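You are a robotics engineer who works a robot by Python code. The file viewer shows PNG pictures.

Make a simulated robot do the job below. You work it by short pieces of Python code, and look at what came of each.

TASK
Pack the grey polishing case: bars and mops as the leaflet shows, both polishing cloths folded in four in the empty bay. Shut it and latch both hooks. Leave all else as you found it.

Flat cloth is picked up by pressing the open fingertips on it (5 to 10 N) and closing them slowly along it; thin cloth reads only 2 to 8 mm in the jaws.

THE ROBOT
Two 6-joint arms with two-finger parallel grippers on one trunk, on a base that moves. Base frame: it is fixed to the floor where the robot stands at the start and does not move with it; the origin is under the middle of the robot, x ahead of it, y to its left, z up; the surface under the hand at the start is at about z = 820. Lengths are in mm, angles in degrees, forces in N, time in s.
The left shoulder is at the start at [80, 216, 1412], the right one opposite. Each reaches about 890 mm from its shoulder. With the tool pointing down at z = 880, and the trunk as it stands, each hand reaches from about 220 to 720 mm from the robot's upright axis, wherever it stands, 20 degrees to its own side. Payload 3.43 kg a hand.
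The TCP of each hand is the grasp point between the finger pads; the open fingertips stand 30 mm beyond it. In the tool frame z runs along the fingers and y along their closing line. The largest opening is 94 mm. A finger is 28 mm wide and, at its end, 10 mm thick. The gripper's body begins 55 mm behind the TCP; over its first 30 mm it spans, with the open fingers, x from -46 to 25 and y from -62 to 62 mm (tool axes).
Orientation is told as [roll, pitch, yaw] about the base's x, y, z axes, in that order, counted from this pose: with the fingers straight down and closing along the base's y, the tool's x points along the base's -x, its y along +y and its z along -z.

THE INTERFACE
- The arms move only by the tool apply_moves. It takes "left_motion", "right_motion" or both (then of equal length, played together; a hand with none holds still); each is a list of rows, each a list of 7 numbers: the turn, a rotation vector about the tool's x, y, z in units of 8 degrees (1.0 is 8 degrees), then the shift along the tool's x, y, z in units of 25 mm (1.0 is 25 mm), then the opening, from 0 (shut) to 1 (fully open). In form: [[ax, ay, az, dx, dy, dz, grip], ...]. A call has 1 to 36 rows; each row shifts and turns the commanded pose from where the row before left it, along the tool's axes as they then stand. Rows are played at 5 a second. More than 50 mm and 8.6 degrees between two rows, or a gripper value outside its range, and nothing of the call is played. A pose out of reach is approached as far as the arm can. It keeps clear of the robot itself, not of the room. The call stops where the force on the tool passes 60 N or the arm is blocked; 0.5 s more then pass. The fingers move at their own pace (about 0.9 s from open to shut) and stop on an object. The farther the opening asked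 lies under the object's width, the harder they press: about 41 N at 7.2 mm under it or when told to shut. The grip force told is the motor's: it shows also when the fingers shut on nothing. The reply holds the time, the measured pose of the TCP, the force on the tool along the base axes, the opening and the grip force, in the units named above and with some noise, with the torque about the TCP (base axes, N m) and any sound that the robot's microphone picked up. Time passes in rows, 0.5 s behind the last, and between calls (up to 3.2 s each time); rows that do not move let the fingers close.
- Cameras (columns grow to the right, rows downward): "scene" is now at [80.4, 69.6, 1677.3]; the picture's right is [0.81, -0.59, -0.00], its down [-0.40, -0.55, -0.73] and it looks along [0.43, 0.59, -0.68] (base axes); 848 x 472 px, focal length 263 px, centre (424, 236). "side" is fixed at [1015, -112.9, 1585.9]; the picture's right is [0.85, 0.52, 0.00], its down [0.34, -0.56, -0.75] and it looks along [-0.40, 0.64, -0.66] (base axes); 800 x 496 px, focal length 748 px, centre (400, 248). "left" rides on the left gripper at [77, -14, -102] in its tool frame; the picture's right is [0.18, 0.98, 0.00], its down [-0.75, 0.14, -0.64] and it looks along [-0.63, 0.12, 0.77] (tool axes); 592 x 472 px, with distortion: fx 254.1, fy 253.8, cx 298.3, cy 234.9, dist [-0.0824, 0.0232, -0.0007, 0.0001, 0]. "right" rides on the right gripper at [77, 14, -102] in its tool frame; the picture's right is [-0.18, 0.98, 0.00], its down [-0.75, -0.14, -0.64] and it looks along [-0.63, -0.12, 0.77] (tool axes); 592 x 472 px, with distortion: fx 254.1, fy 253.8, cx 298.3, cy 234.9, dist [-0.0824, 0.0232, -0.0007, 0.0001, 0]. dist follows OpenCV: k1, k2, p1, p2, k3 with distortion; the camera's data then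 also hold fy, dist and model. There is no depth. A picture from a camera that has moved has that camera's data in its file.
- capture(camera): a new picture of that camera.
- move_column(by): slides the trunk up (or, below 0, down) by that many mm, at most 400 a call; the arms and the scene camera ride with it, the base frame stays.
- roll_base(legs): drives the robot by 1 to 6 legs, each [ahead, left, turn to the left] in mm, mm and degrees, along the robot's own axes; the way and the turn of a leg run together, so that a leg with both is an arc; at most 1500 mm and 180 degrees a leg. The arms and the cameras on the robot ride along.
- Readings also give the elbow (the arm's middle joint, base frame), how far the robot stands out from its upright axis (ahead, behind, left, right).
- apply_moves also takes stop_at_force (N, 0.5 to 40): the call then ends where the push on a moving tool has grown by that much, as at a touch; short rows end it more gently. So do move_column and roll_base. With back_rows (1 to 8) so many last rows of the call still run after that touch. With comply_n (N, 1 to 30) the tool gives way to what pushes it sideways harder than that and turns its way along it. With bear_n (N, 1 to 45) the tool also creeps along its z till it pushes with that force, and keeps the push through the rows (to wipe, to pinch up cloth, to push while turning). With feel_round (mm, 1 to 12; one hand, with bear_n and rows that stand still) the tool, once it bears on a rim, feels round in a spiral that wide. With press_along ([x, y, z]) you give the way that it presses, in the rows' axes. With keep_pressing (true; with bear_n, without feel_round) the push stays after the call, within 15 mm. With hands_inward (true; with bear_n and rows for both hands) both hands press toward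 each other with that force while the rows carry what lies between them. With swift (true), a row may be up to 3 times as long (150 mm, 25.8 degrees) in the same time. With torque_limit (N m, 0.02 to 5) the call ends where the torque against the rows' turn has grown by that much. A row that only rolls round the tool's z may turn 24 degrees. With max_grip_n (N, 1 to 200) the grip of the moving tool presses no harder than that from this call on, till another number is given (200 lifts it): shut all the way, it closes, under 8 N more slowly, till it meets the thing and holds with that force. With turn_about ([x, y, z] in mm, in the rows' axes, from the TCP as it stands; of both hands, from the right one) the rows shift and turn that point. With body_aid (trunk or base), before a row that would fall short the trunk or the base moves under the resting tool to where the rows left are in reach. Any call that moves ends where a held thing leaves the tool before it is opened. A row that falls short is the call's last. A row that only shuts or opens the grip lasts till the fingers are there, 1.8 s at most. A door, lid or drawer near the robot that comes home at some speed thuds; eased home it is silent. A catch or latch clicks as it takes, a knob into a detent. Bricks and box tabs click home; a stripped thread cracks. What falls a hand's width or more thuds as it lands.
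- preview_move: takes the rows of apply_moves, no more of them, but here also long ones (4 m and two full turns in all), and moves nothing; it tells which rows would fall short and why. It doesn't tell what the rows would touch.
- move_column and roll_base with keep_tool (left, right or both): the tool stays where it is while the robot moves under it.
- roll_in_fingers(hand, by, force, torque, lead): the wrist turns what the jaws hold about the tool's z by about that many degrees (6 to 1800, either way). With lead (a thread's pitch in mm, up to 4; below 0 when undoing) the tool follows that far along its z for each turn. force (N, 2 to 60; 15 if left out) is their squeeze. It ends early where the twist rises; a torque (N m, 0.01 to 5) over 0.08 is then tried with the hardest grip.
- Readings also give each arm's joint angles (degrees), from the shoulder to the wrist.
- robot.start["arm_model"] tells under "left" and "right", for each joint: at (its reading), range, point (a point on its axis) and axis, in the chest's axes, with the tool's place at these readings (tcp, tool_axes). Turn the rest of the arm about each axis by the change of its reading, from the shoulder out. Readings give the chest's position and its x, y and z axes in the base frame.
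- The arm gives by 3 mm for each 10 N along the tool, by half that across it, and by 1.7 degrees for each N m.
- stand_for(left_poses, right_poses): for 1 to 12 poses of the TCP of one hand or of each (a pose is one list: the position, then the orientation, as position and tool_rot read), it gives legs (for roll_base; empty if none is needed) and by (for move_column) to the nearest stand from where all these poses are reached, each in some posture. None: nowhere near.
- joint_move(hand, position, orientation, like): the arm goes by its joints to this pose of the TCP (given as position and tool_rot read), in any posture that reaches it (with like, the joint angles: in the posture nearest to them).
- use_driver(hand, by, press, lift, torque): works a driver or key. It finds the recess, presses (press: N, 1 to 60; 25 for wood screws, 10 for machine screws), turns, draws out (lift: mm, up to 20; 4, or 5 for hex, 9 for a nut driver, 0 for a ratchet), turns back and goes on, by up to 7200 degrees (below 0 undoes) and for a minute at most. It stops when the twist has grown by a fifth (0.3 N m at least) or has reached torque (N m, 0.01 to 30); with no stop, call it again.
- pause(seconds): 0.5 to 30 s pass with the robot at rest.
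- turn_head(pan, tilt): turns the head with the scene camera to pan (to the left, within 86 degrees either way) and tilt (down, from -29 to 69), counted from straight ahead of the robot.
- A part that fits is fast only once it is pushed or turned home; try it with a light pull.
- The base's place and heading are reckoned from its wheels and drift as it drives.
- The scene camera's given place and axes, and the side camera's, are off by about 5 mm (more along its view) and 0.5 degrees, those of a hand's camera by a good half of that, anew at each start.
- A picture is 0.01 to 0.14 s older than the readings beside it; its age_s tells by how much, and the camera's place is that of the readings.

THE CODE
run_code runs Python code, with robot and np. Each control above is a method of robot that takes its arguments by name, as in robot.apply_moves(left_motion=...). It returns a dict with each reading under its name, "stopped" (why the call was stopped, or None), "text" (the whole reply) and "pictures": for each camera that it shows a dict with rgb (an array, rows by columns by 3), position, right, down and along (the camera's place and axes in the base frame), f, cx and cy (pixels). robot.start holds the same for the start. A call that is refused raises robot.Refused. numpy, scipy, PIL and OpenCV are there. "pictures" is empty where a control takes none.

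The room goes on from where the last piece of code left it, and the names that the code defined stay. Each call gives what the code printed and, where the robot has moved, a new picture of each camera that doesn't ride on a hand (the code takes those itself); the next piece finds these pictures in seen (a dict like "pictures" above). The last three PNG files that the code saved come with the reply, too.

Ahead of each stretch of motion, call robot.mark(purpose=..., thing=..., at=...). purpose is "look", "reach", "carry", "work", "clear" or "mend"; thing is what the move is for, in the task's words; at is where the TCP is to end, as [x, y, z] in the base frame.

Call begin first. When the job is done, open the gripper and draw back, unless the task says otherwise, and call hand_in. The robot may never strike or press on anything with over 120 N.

Request:
begin()

```text
The code runs in /workdir/runs/start0.
clock: 0.0
left_position: [399.7, 498.3, 957.7]
left_tool_rot: [-0.1, -0.1, 0.3]
left_wrist_force: [0.0, 0.0, 0.0]
left_ft_torque: [0.0, 0.0, 0.0]
left_gripper_width: 94.0
left_grasp_force: 0.1
left_joint angles: [41.6, 13.6, 0.0, 100.3, 0.2, -113.9, -41.2]
left_elbow: [171.0, 296.0, 1068.0]
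right_position: [531.6, 87.8, 985.0]
right_tool_rot: [0.0, 0.0, 0.0]
right_wrist_force: [0.0, 0.0, 0.0]
right_ft_torque: [0.0, 0.0, 0.0]
right_gripper_width: 94.0
right_grasp_force: 0.0
right_joint angles: [-33.9, 33.3, 0.0, 74.4, 0.0, -107.7, 33.9]
right_elbow: [271.0, -87.0, 1129.0]
trunk travel left (down, up): [-743.0, 97.0]
robot x, y, heading: [-3.9, 0.4, 0.3]
stands out: [580.0, 330.0, 560.0, 310.0]
chest position: [0.3, 0.2, 1411.5]
chest axes: [[1.0, 0.0, -0.0002], [0.0, 1.0, -0.0001], [0.0002, 0.0001, 1.0]]
head pan, tilt: [54.2, 42.8]
at 0 s; pictures: scene, side
```

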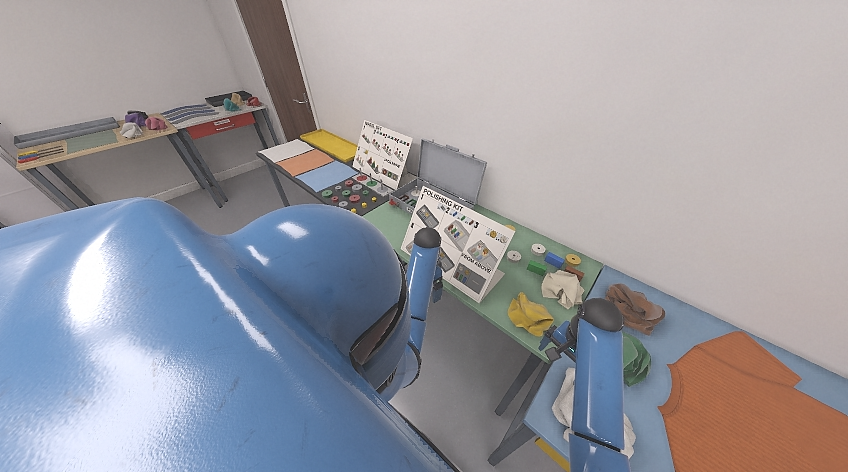

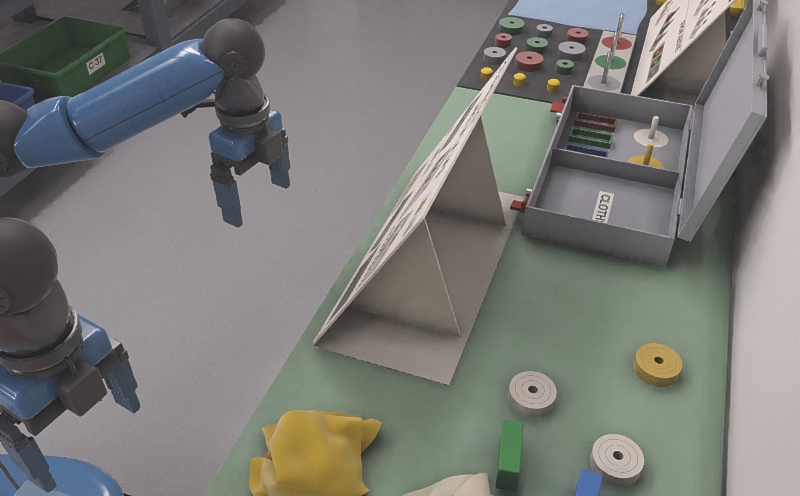

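```python
import numpy as np, cv2, json
from PIL import Image
print(robot.start.keys())
for k,v in robot.start.items():
    if k not in ('pictures','text'): print(k, v)
for k,p in robot.start['pictures'].items():
    print(k,{a:(b if a!='rgb' else b.shape) for a,b in p.items()})
def save(p,name,crop=None,s=1):
    im=p['rgb'] if isinstance(p,dict) else p
    if crop: im=im[crop[1]:crop[3],crop[0]:crop[2]]
    if s!=1: im=cv2.resize(np.ascontiguousarray(im),None,fx=s,fy=s,interpolation=cv2.INTER_CUBIC)
    Image.fromarray(im).save(name)
sc=robot.start['pictures']['scene']
save(sc,'a.png',(340,110,680,380),4)
r=robot.capture(camera='left'); print(r.keys()); L0=r['pictures']['left']
r=robot.capture(camera='right'); R0=r['pictures']['right']
save(L0,'l.png',None,2); save(R0,'r.png',None,2)
print({a:(b if a!='rgb' else b.shape) for a,b in L0.items()})
```

```text
dict_keys(['stopped', 'text', 'clock', 'left_position', 'left_tool_rot', 'left_wrist_force', 'left_ft_torque', 'left_gripper_width', 'left_grasp_force', 'left_joint angles', 'left_elbow', 'right_position', 'right_tool_rot', 'right_wrist_force', 'right_ft_torque', 'right_gripper_width', 'right_grasp_force', 'right_joint angles', 'right_elbow', 'trunk travel left (down, up)', 'robot x, y, heading', 'stands out', 'chest position', 'chest axes', 'head pan, tilt', 'pictures', 'arm_model'])
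stopped None
clock 0.0
left_position [399.7, 498.3, 957.7]
left_tool_rot [-0.1, -0.1, 0.3]
left_wrist_force [0.0, 0.0, 0.0]
left_ft_torque [0.0, 0.0, 0.0]
left_gripper_width 94.0
left_grasp_force 0.1
left_joint angles [41.6, 13.6, 0.0, 100.3, 0.2, -113.9, -41.2]
left_elbow [171.0, 296.0, 1068.0]
right_position [531.6, 87.8, 985.0]
right_tool_rot [0.0, 0.0, 0.0]
right_wrist_force [0.0, 0.0, 0.0]
right_ft_torque [0.0, 0.0, 0.0]
right_gripper_width 94.0
right_grasp_force 0.0
right_joint angles [-33.9, 33.3, 0.0, 74.4, 0.0, -107.7, 33.9]
right_elbow [271.0, -87.0, 1129.0]
trunk travel left (down, up) [-743.0, 97.0]
robot x, y, heading [-3.9, 0.4, 0.3]
stands out [580.0, 330.0, 560.0, 310.0]
chest position [0.3, 0.2, 1411.5]
chest axes [[1.0, 0.0, -0.0002], [0.0, 1.0, -0.0001], [0.0002, 0.0001, 1.0]]
head pan, tilt [54.2, 42.8]
arm_model {'left': {'at': [41.56, 13.6, 0.0, 100.34, 0.17, -113.91, -41.18], 'range': [[-107.0, 107.0], [-66.0, 124.0], [0.0, 0.0], [2.0, 147.0], [-164.0, 164.0], [-115.0, 115.0], [-172.0, 172.0]], 'point': [[79.7, 215.4, 102.1], [79.7, 215.5, 0.3], [98.8, 232.4, -105.4], [170.4, 295.9, -343.3], [251.2, 367.5, -335.9], [398.8, 498.4, -248.2], [399.0, 498.3, -318.2]], 'axis': [[-0.0002, -0.0001, 1.0], [0.6634, -0.7482, 0.0001], [0.0, 0.0, 0.0], [0.6634, -0.7482, 0.0001], [-0.6838, -0.6063, -0.4059], [0.6625, -0.749, 0.0028], [-0.0024, 0.0016, 1.0]], 'slides': [False, False, False, False, False, False, False], 'tcp': [399.3, 498.1, -453.2], 'tool_axes': [[-1.0, -0.0055, -0.0024], [-0.0055, 1.0, -0.0016], [0.0024, -0.0016, -1.0]]}, 'right': {'at': [-33.9, 33.32, 0.0, 74.36, 0.0, -107.68, 33.91], 'range': [[-107.0, 107.0], [-66.0, 124.0], [0.0, 0.0], [2.0, 147.0], [-164.0, 164.0], [-115.0, 115.0], [-172.0, 172.0]], 'point': [[79.7, -215.8, 102.1], [79.7, -215.8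, 0.2], [129.3, -182.5, -90.6], [270.7, -87.5, -282.3], [360.3, -27.2, -286.7], [531.1, 87.6, -221.0], [531.1, 87.6, -291.0]], 'axis': [[0.0002, 0.0001, -1.0], [0.5578, -0.83, 0.0], [0.0, 0.0, 0.0], [0.5578, -0.83, 0.0], [0.7907, 0.5314, 0.3039], [0.5578, -0.83, 0.0], [0.0002, 0.0002, -1.0]], 'slides': [False, False, False, False, False, False, False], 'tcp': [531.1, 87.6, -426.0], 'tool_axes': [[-1.0, 0.0001, -0.0002], [0.0001, 1.0, 0.0002], [0.0002, 0.0002, -1.0]]}}
scene {'position': array([  80.4,   69.6, 1677.3]), 'right': array([ 8.108e-01, -5.853e-01, -1.000e-04]), 'down': array([-0.3981, -0.5513, -0.7332]), 'along': array([ 0.4291,  0.5945, -0.68  ]), 'f': 263.2, 'cx': 424.0, 'cy': 236.0, 'age_s': 0.046, 'rgb': (472, 848, 3)}
right {'position': array([ 455.6,  103.1, 1087.6]), 'right': array([1.857e-01, 9.826e-01, 4.000e-04]), 'down': array([ 0.7529, -0.1424,  0.6426]), 'along': array([ 0.6315, -0.119 , -0.7662]), 'f': 254.1, 'cx': 298.3, 'cy': 234.9, 'fy': 253.8, 'dist': array([-0.0824,  0.0232, -0.0007,  0.0001,  0.    ]), 'model': 'radial', 'age_s': 0.044, 'rgb': (472, 592, 3)}
left {'position': array([ 322.7,  484. , 1059. ]), 'right': array([-0.188 ,  0.9822, -0.002 ]), 'down': array([0.7509, 0.1451, 0.6442]), 'along': array([ 0.633 ,  0.1197, -0.7649]), 'f': 254.1, 'cx': 298.3, 'cy': 234.9, 'fy': 253.8, 'dist': array([-0.0824,  0.0232, -0.0007,  0.0001,  0.    ]), 'model': 'radial', 'age_s': 0.027, 'rgb': (472, 592, 3)}
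side {'position': array([1015. , -112.9, 1585.9]), 'right': array([0.8517, 0.5241, 0.    ]), 'down': array([ 0.3437, -0.5585, -0.7549]), 'along': array([-0.3956,  0.6429, -0.6558]), 'f': 748.5, 'cx': 400.0, 'cy': 248.0, 'age_s': 0.066, 'rgb': (496, 800, 3)}
dict_keys(['stopped', 'text', 'taken', 'pictures'])
{'position': array([ 322.7,  484. , 1059. ]), 'right': array([-0.188 ,  0.9822, -0.002 ]), 'down': array([0.7509, 0.1451, 0.6442]), 'along': array([ 0.633 ,  0.1197, -0.7649]), 'f': 254.1, 'cx': 298.3, 'cy': 234.9, 'fy': 253.8, 'dist': array([-0.0824,  0.0232, -0.0007,  0.0001,  0.    ]), 'model': 'radial', 'age_s': 0.027, 'rgb': (472, 592, 3)}
at 0 s; pictures: a.png, l.png, r.png
```

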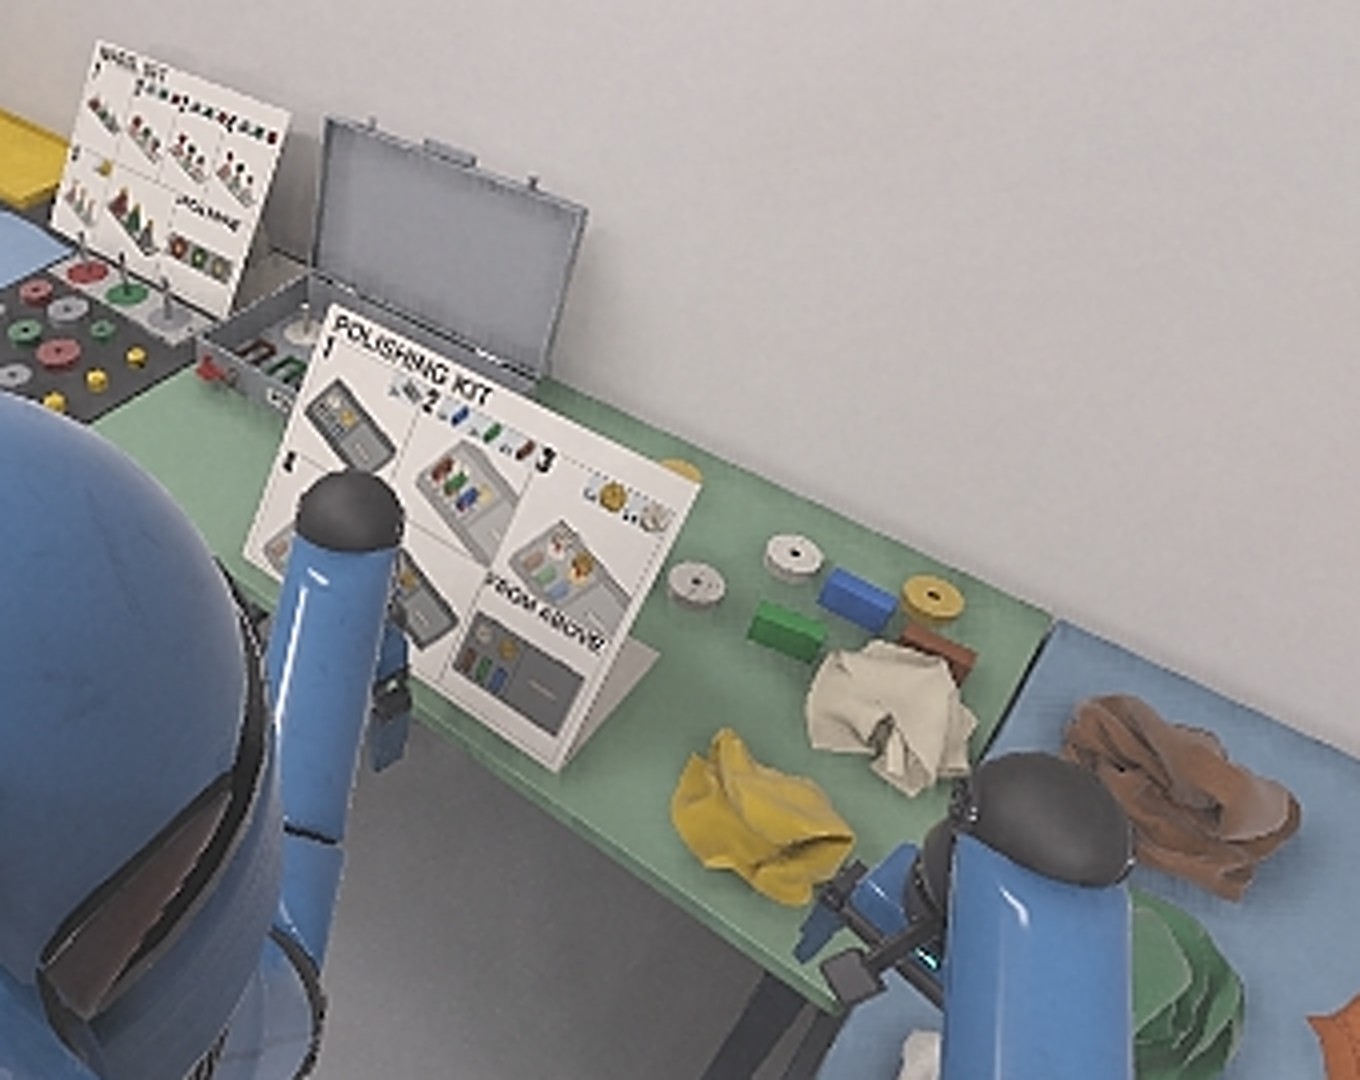

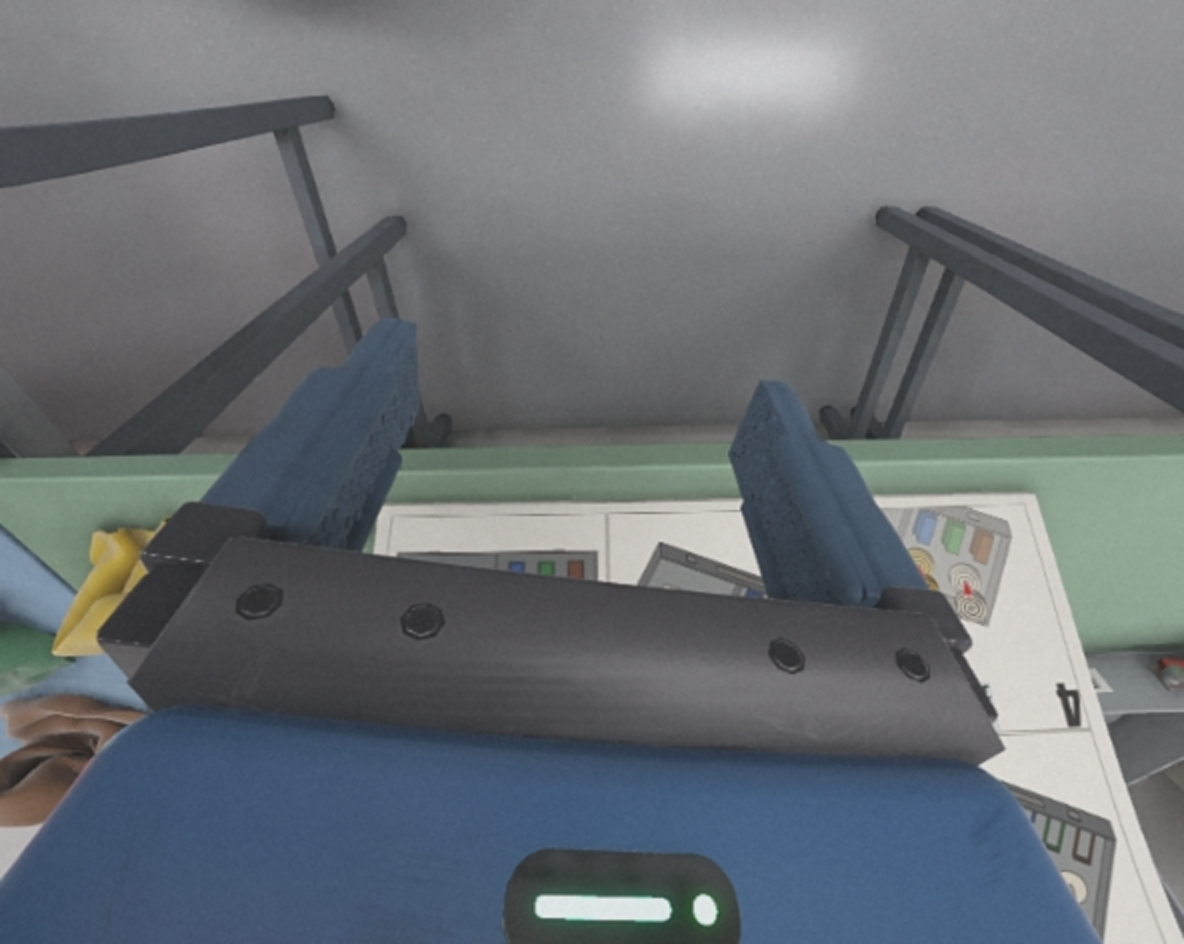

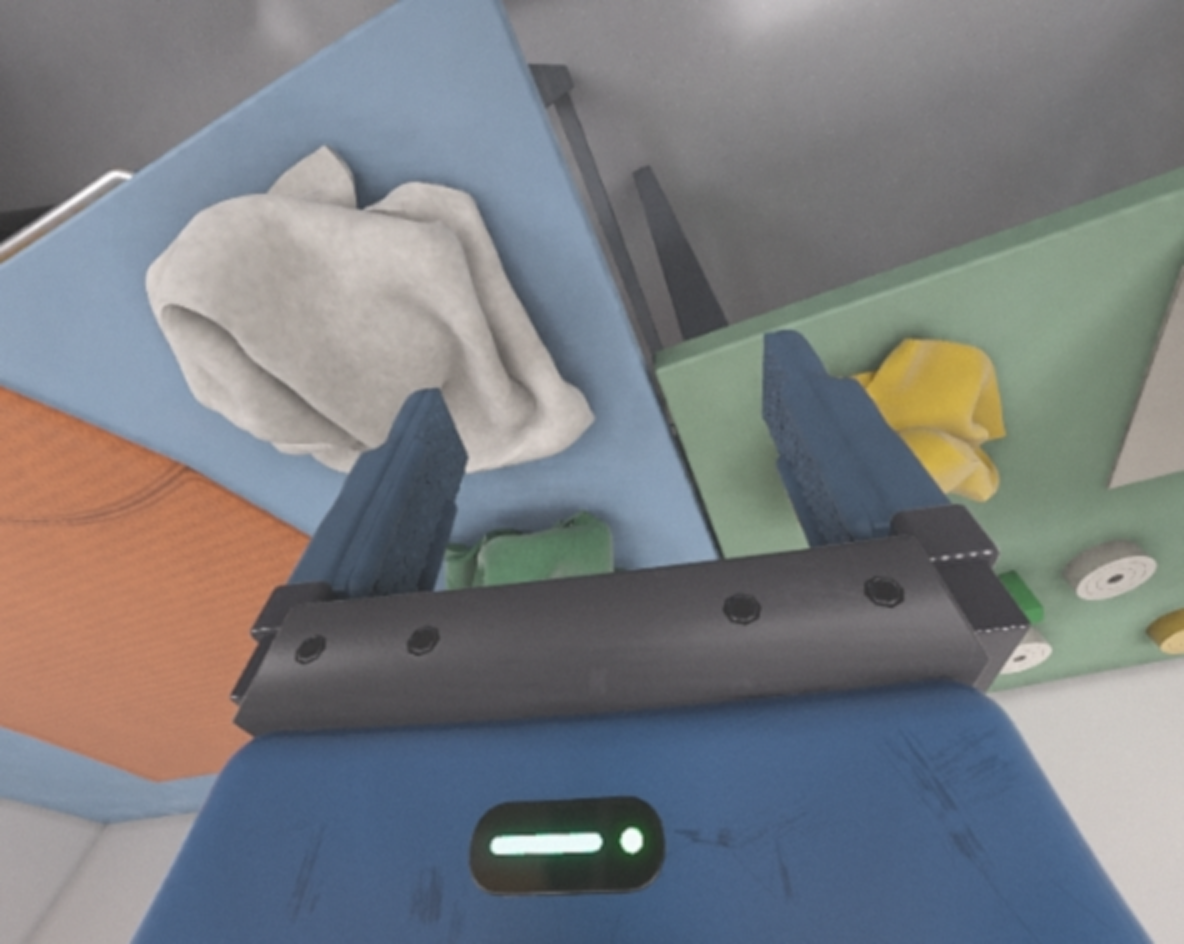

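```python
sd=robot.start['pictures']['side']
def ray(p,u,v):
    if 'dist' in p and p['dist'] is not None:
        K=np.array([[p['f'],0,p['cx']],[0,p['fy'],p['cy']],[0,0,1.]])
        xy=cv2.undistortPoints(np.array([[[u,v]]],float),K,np.array(p['dist'],float))[0,0]
    else:
        xy=((u-p['cx'])/p['f'],(v-p['cy'])/p['f'])
    d=np.array(p['along'])+xy[0]*np.array(p['right'])+xy[1]*np.array(p['down'])
    return np.array(p['position'],float),d/np.linalg.norm(d)
def onz(p,u,v,z):
    o,d=ray(p,u,v); return o+d*(z-o[2])/d[2]
def proj(p,X):
    X=np.atleast_2d(np.array(X,float))-np.array(p['position'])
    c=np.stack([X@p['right'],X@p['down'],X@p['along']],1)
    if 'dist' in p and p['dist'] is not None:
        K=np.array([[p['f'],0,p['cx']],[0,p['fy'],p['cy']],[0,0,1.]])
        uv,_=cv2.projectPoints(c,np.zeros(3),np.zeros(3),K,np.array(p['dist'],float)); return uv[:,0]
    return np.stack([p['cx']+p['f']*c[:,0]/c[:,2],p['cy']+p['f']*c[:,1]/c[:,2]],1)
def tri(*obs):
    A=np.zeros((3,3));b=np.zeros(3);rs=[]
    for p,u,v in obs:
        o,d=ray(p,u,v);M=np.eye(3)-np.outer(d,d);A+=M;b+=M@o;rs.append((o,d))
    X=np.linalg.solve(A,b)
    return X,[float(np.linalg.norm(np.cross(X-o,d))) for o,d in rs]
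np.set_printoptions(precision=1,suppress=True)
def s4(u,v): return (sc,340+(u+.5)/4-.5,110+(v+.5)/4-.5)
print('mop w1',tri(s4(697,581),(sd,533,389)))
print('mop w2',tri(s4(795,553),(sd,618,455)))
print('mop w1 R',tri((R0,1115/2,578/2),(sd,533,389)))
print('leaf top right',tri(s4(700,484),(sd,425,218)))
print('leaf top left',tri(s4(332,304),(sd,516,47)))
print('leaf bot right',tri(s4(557,770),(sd,314,345)))
print('hook left',tri(s4(212,370),(sd,557,107)))
print('lid tr',tri(s4(587,210),(sd,767,117)))
save(sc,'a.png',(240,100,440,230),6)
save(sd,'b.png',(440,0,800,280),4)
save(sc,'c.png',(0,60,300,220),4)
```

```text
mop w1 (array([848.6, 472.1, 846.3]), [0.27033233829789705, 0.270332338297985])
mop w2 (array([970.2, 436.6, 845.8]), [0.5810951596411166, 0.5810951596411332])
mop w1 R (array([850.1, 467.4, 846.9]), [3.1709976558639736, 3.1709976558639332])
leaf top right (array([ 713.3,  427.1, 1090.3]), [0.653196053914411, 0.6531960539144931])
leaf top left (array([ 627.2,  837.4, 1090.8]), [2.299911151438807, 2.299911151438542])
leaf bot right (array([566.9, 396. , 833.6]), [0.3959170641012813, 0.39591706410147404])
hook left (array([ 617. , 1098. ,  859.7]), [1.2302531584489904, 1.2302531584485683])
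lid tr (array([ 979.3,  818.5, 1096.3]), [0.5915733762365302, 0.5915733762366597])
at 0 s; pictures: a.png, b.png, c.png
```

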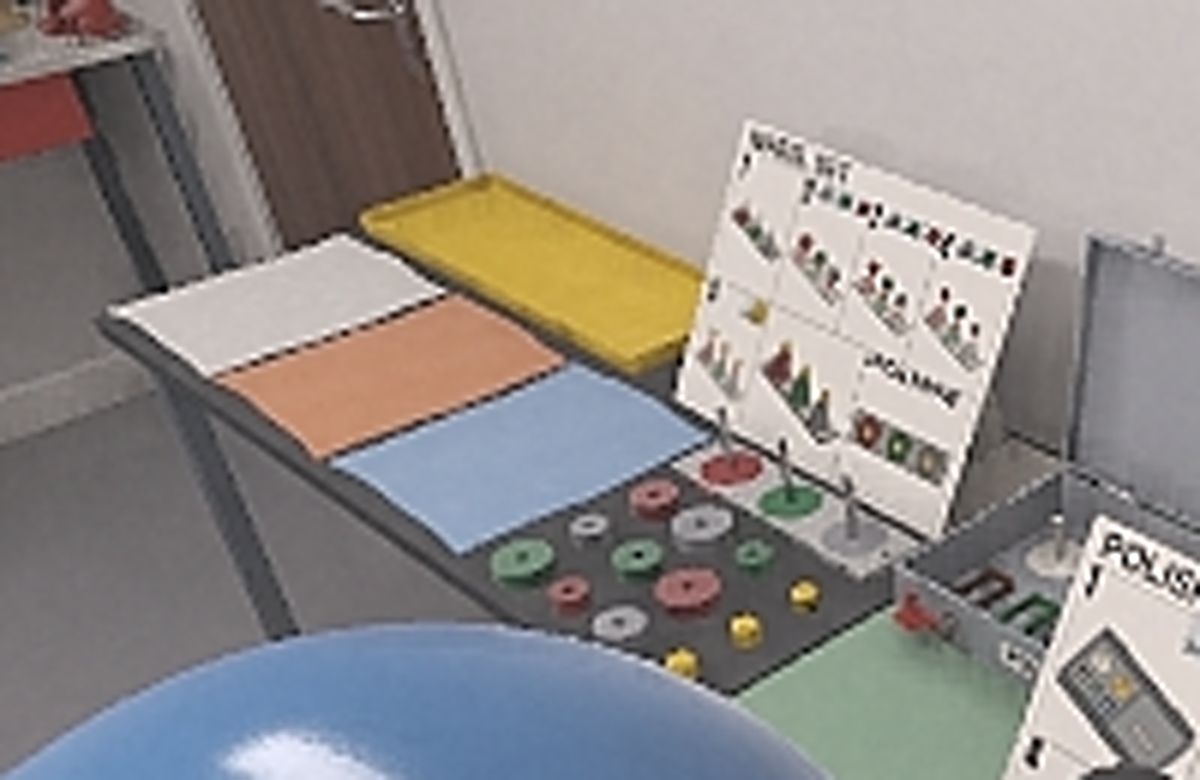

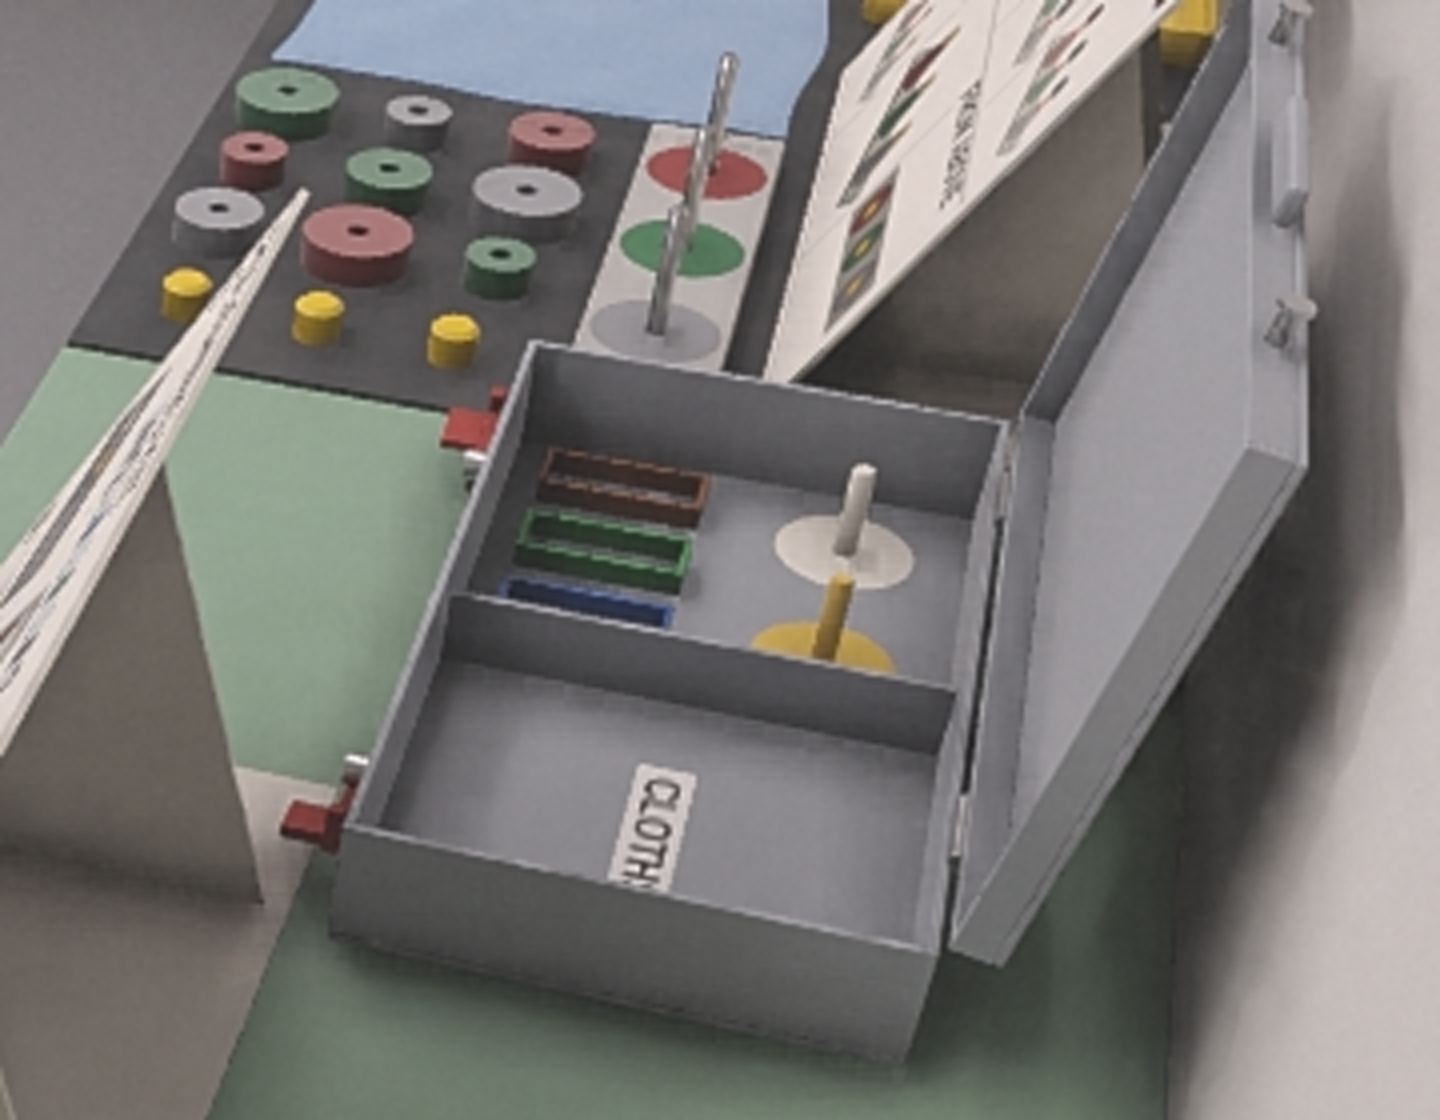

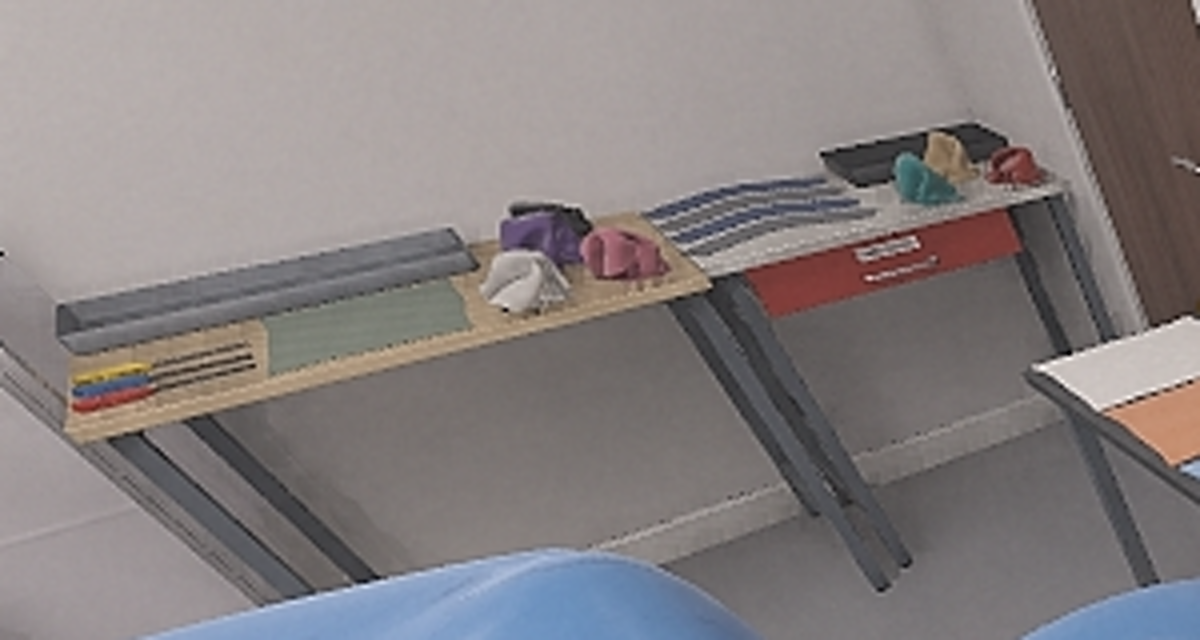

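```python
ZT=828
for n,(u,v) in dict(fl=(457,87),f2=(204,496),b1=(732,260),b2=(724,496)).items(): print(n,onz(sd,u,v,ZT))
for n,(u,v) in dict(fr=(842,1012),br=(1055,612),fl=(100,425)).items(): print(n,onz(*s4(u,v),ZT))
print('corner',tri(s4(842,1008),(R0,657/2,368/2)))
def ortho(p,O,ex,ey,w,h,s):
    # image x along ex, image y along ey, s px per mm
    xs,ys=np.meshgrid(np.arange(int(w*s))/s,np.arange(int(h*s))/s)
    X=np.array(O)[None]+xs.reshape(-1,1)*np.array(ex)[None]+ys.reshape(-1,1)*np.array(ey)[None]
    Xc=X-np.array(p['position'])
    c=np.stack([Xc@p['right'],Xc@p['down'],Xc@p['along']],1)
    x=c[:,0]/np.maximum(c[:,2],1e-3);y=c[:,1]/np.maximum(c[:,2],1e-3)
    if p.get('dist') is not None:
        k1,k2,p1,p2,k3=p['dist'];r2=x*x+y*y;f=1+k1*r2+k2*r2*r2
        x,y=x*f+2*p1*x*y+p2*(r2+2*x*x),y*f+p1*(r2+2*y*y)+2*p2*x*y
        u=p['cx']+p['f']*x;v=p['cy']+p['fy']*y
    else: u=p['cx']+p['f']*x;v=p['cy']+p['f']*y
    u[c[:,2]<1]=-100
    return cv2.remap(p['rgb'],u.reshape(xs.shape).astype('f4'),v.reshape(xs.shape).astype('f4'),cv2.INTER_CUBIC)
TL=np.array([627.2,837.4,1090.8]);TR=np.array([713.3,427.1,1090.3]);BR=np.array([566.9,396,833.6])
ex=(TR-TL)/np.linalg.norm(TR-TL);ey=(BR-TR)/np.linalg.norm(BR-TR)
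print(np.linalg.norm(TR-TL),np.linalg.norm(BR-TR),ex@ey)
save(ortho(sc,TL-10*ex-10*ey,ex,ey,440,320,3),'a.png')
save(ortho(L0,TL-10*ex-10*ey,ex,ey,440,320,3),'b.png')
```

```text
fl [ 393.4 1120.4  828. ]
f2 [592.7 155.3 828. ]
b1 [1001.   870.3  828. ]
b2 [1087.7  459.9  828. ]
fr [595.3 109.7 828. ]
br [1140.5  227.1  828. ]
fl [ 457. 1116.  828.]
corner (array([628.4, 113.2, 778.7]), [0.8855744398949622, 0.8855744398949578])
419.2368662224256 297.1448468339977 0.002276878245849036
at 0 s; pictures: a.png, b.png
```

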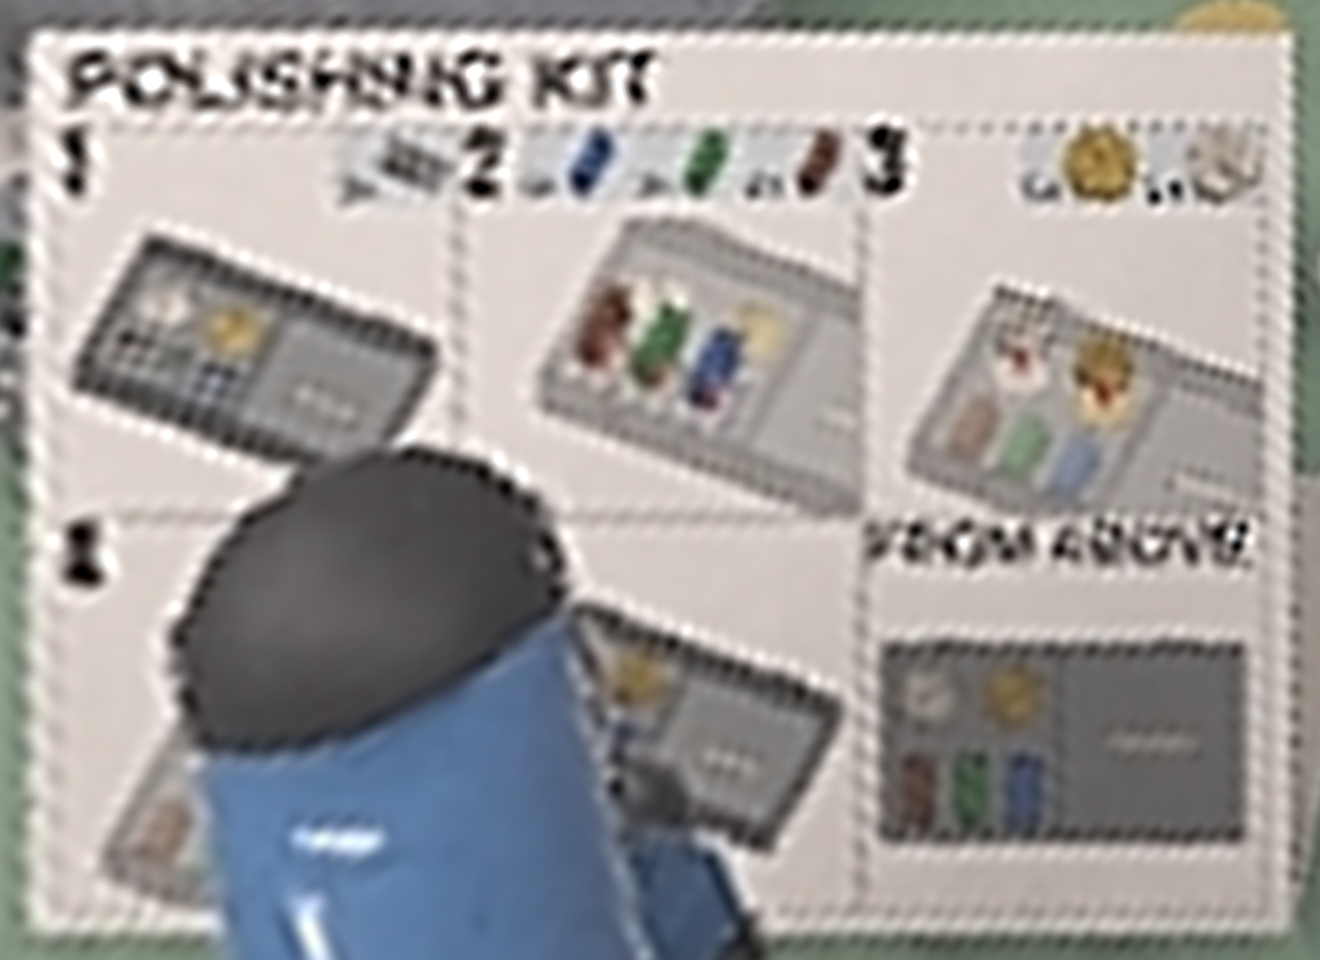

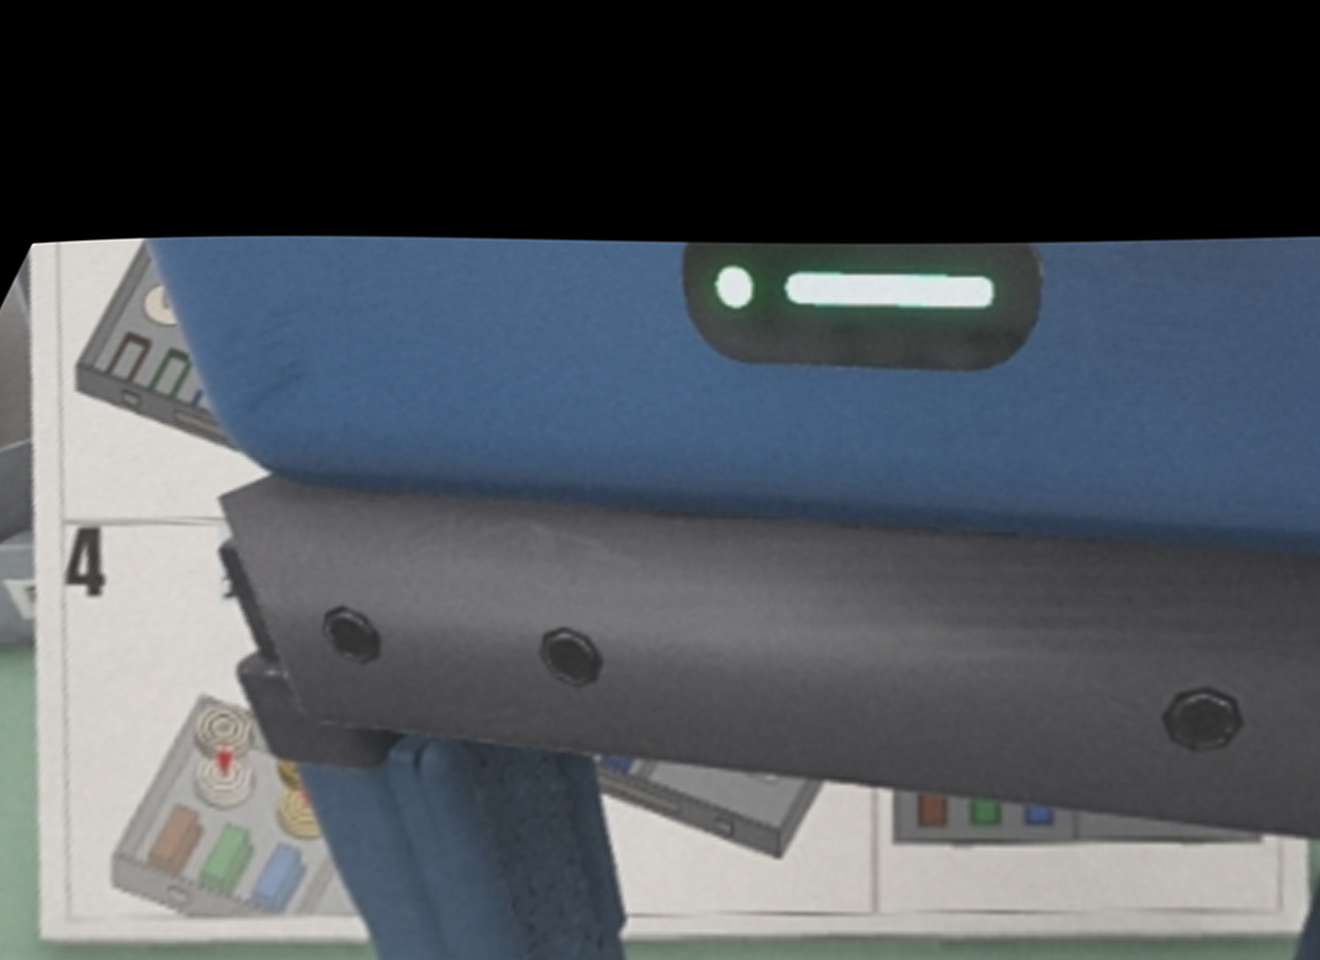

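```python
robot.mark(purpose="look",thing="bars, mops and polishing cloths",at=[531.6,87.8,985])
r=robot.turn_head(pan=18,tilt=48)
print(r['text'])
sc1=robot.capture(camera='scene')['pictures']['scene']
save(sc1,'a.png',None,2)
```

```text
clock: 1.4
left_position: [399.7, 498.3, 957.7]
left_tool_rot: [-0.1, -0.1, 0.3]
left_wrist_force: [-0.2, 0.0, 0.0]
left_ft_torque: [0.0, -0.03, 0.0]
left_gripper_width: 94.0
left_grasp_force: 0.1
left_joint angles: [41.6, 13.6, 0.0, 100.3, 0.2, -113.9, -41.2]
left_elbow: [171.0, 296.0, 1068.0]
right_position: [531.6, 87.8, 985.0]
right_tool_rot: [0.0, 0.0, 0.0]
right_wrist_force: [0.1, 0.0, 0.1]
right_ft_torque: [0.0, 0.02, 0.0]
right_gripper_width: 94.0
right_grasp_force: 0.0
right_joint angles: [-33.9, 33.3, 0.0, 74.4, 0.0, -107.7, 33.9]
right_elbow: [271.0, -87.0, 1129.0]
trunk travel left (down, up): [-743.0, 97.0]
robot x, y, heading: [-3.9, 0.4, 0.3]
stands out: [580.0, 330.0, 560.0, 310.0]
chest position: [0.3, 0.2, 1411.5]
chest axes: [[1.0, 0.0, -0.0002], [0.0, 1.0, -0.0001], [0.0002, 0.0001, 1.0]]
head pan, tilt: [18.0, 48.0]
at 1 s; pictures: scene, side, a.png
```

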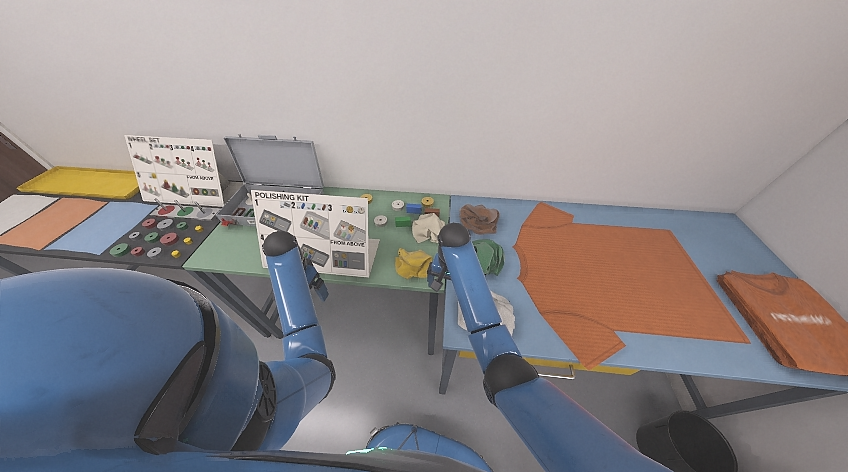

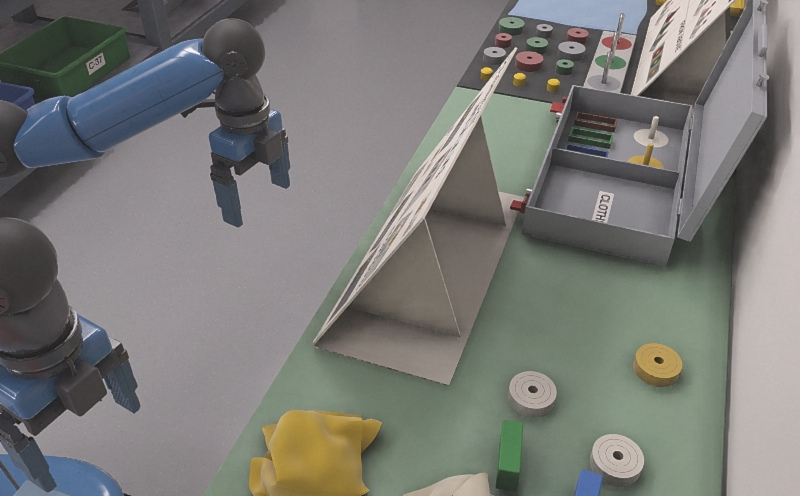

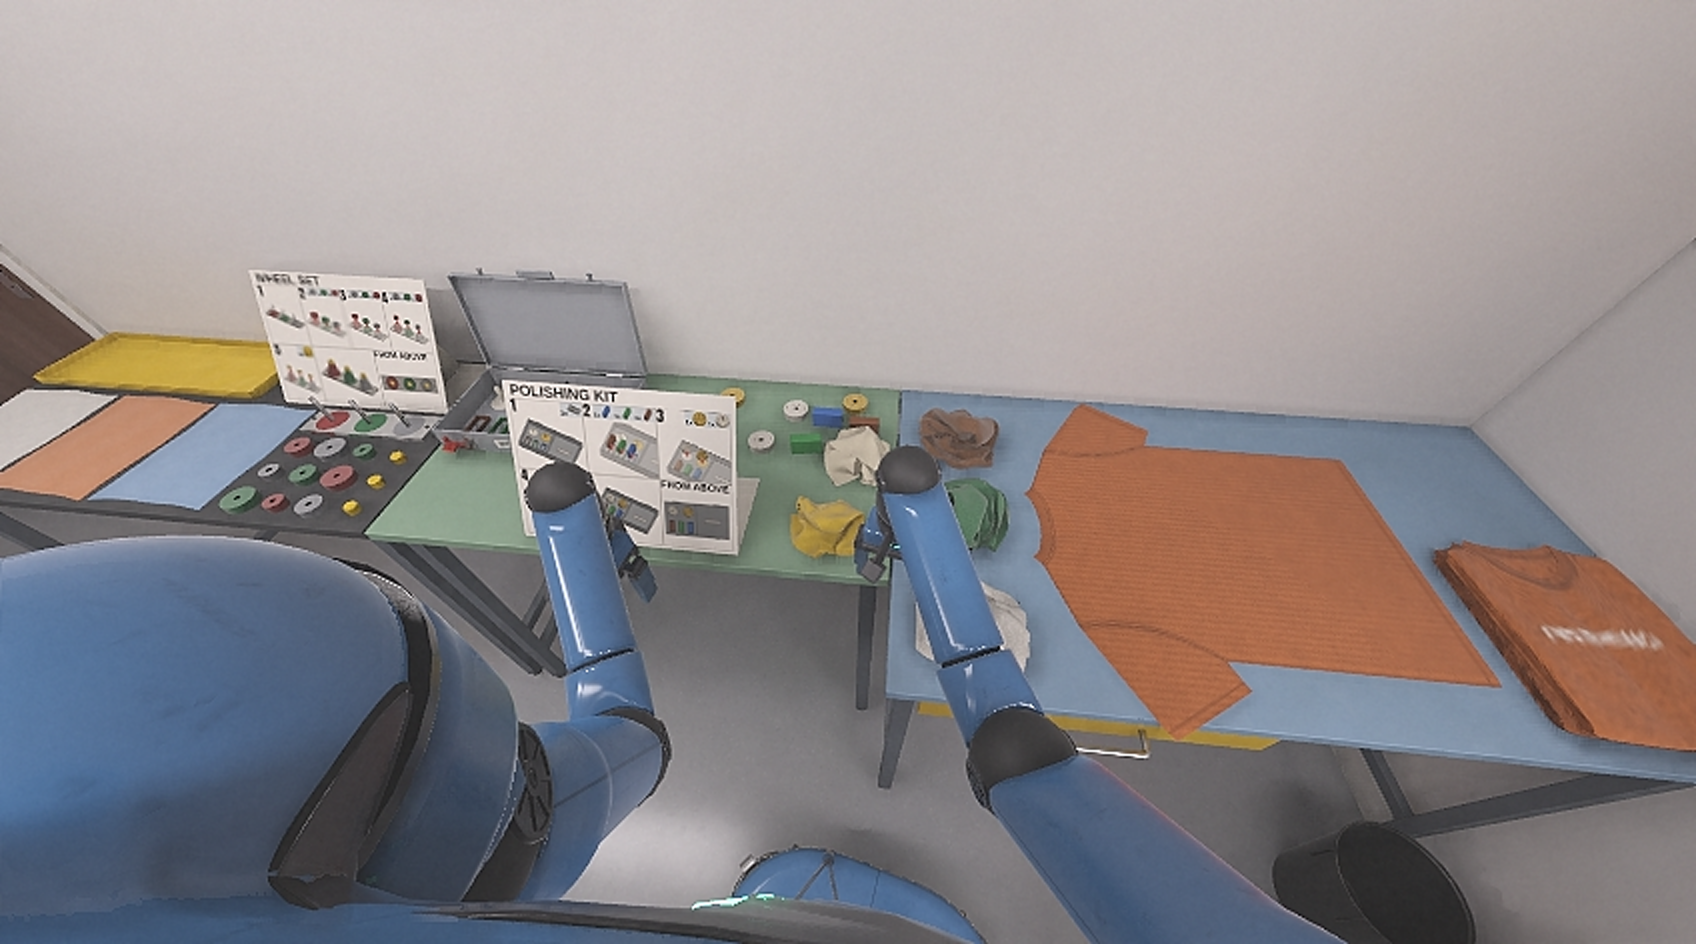

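```python
TH=np.radians(11.7)
U=np.array([np.cos(TH),np.sin(TH),0]);V=np.array([-np.sin(TH),np.cos(TH),0]);Z=np.array([0,0,1.])
def T(X): X=np.array(X,float); return np.stack([X@U,X@V,X@Z],-1)
def B(u,v=None,z=None):
    if v is None: u,v,z=u
    return u*U+v*V+z*Z
def top(p,u0,u1,v0,v1,z,s,grid=50,name=None):
    # u up, v left
    im=ortho(p,B(u1,v1,z),-V,-U,v1-v0,u1-u0,s).copy()
    if grid:
        for u in range(int(np.ceil(u0/grid))*grid,int(u1)+1,grid):
            y=int((u1-u)*s); ov=im.copy(); cv2.line(ov,(0,y),(im.shape[1],y),(0,255,255),1); im=cv2.addWeighted(ov,.3,im,.7,0); cv2.putText(im,str(u),(2,y-2),0,.45,(255,0,0),1)
        for v in range(int(np.ceil(v0/grid))*grid,int(v1)+1,grid):
            x=int((v1-v)*s); ov=im.copy(); cv2.line(ov,(x,0),(x,im.shape[0]),(0,255,255),1); im=cv2.addWeighted(ov,.3,im,.7,0); cv2.putText(im,str(v),(x+2,12),0,.45,(255,0,0),1)
    if name: save(im,name)
    return im
top(sd,550,1200,0,1150,829,1.4,name='a.png')
top(sc1,250,1200,-300,1100,829,1.2,name='b.png')
top(sc,550,1200,-200,500,829,1.8,name='c.png');
```

```text
at 1 s; pictures: a.png, b.png, c.png
```

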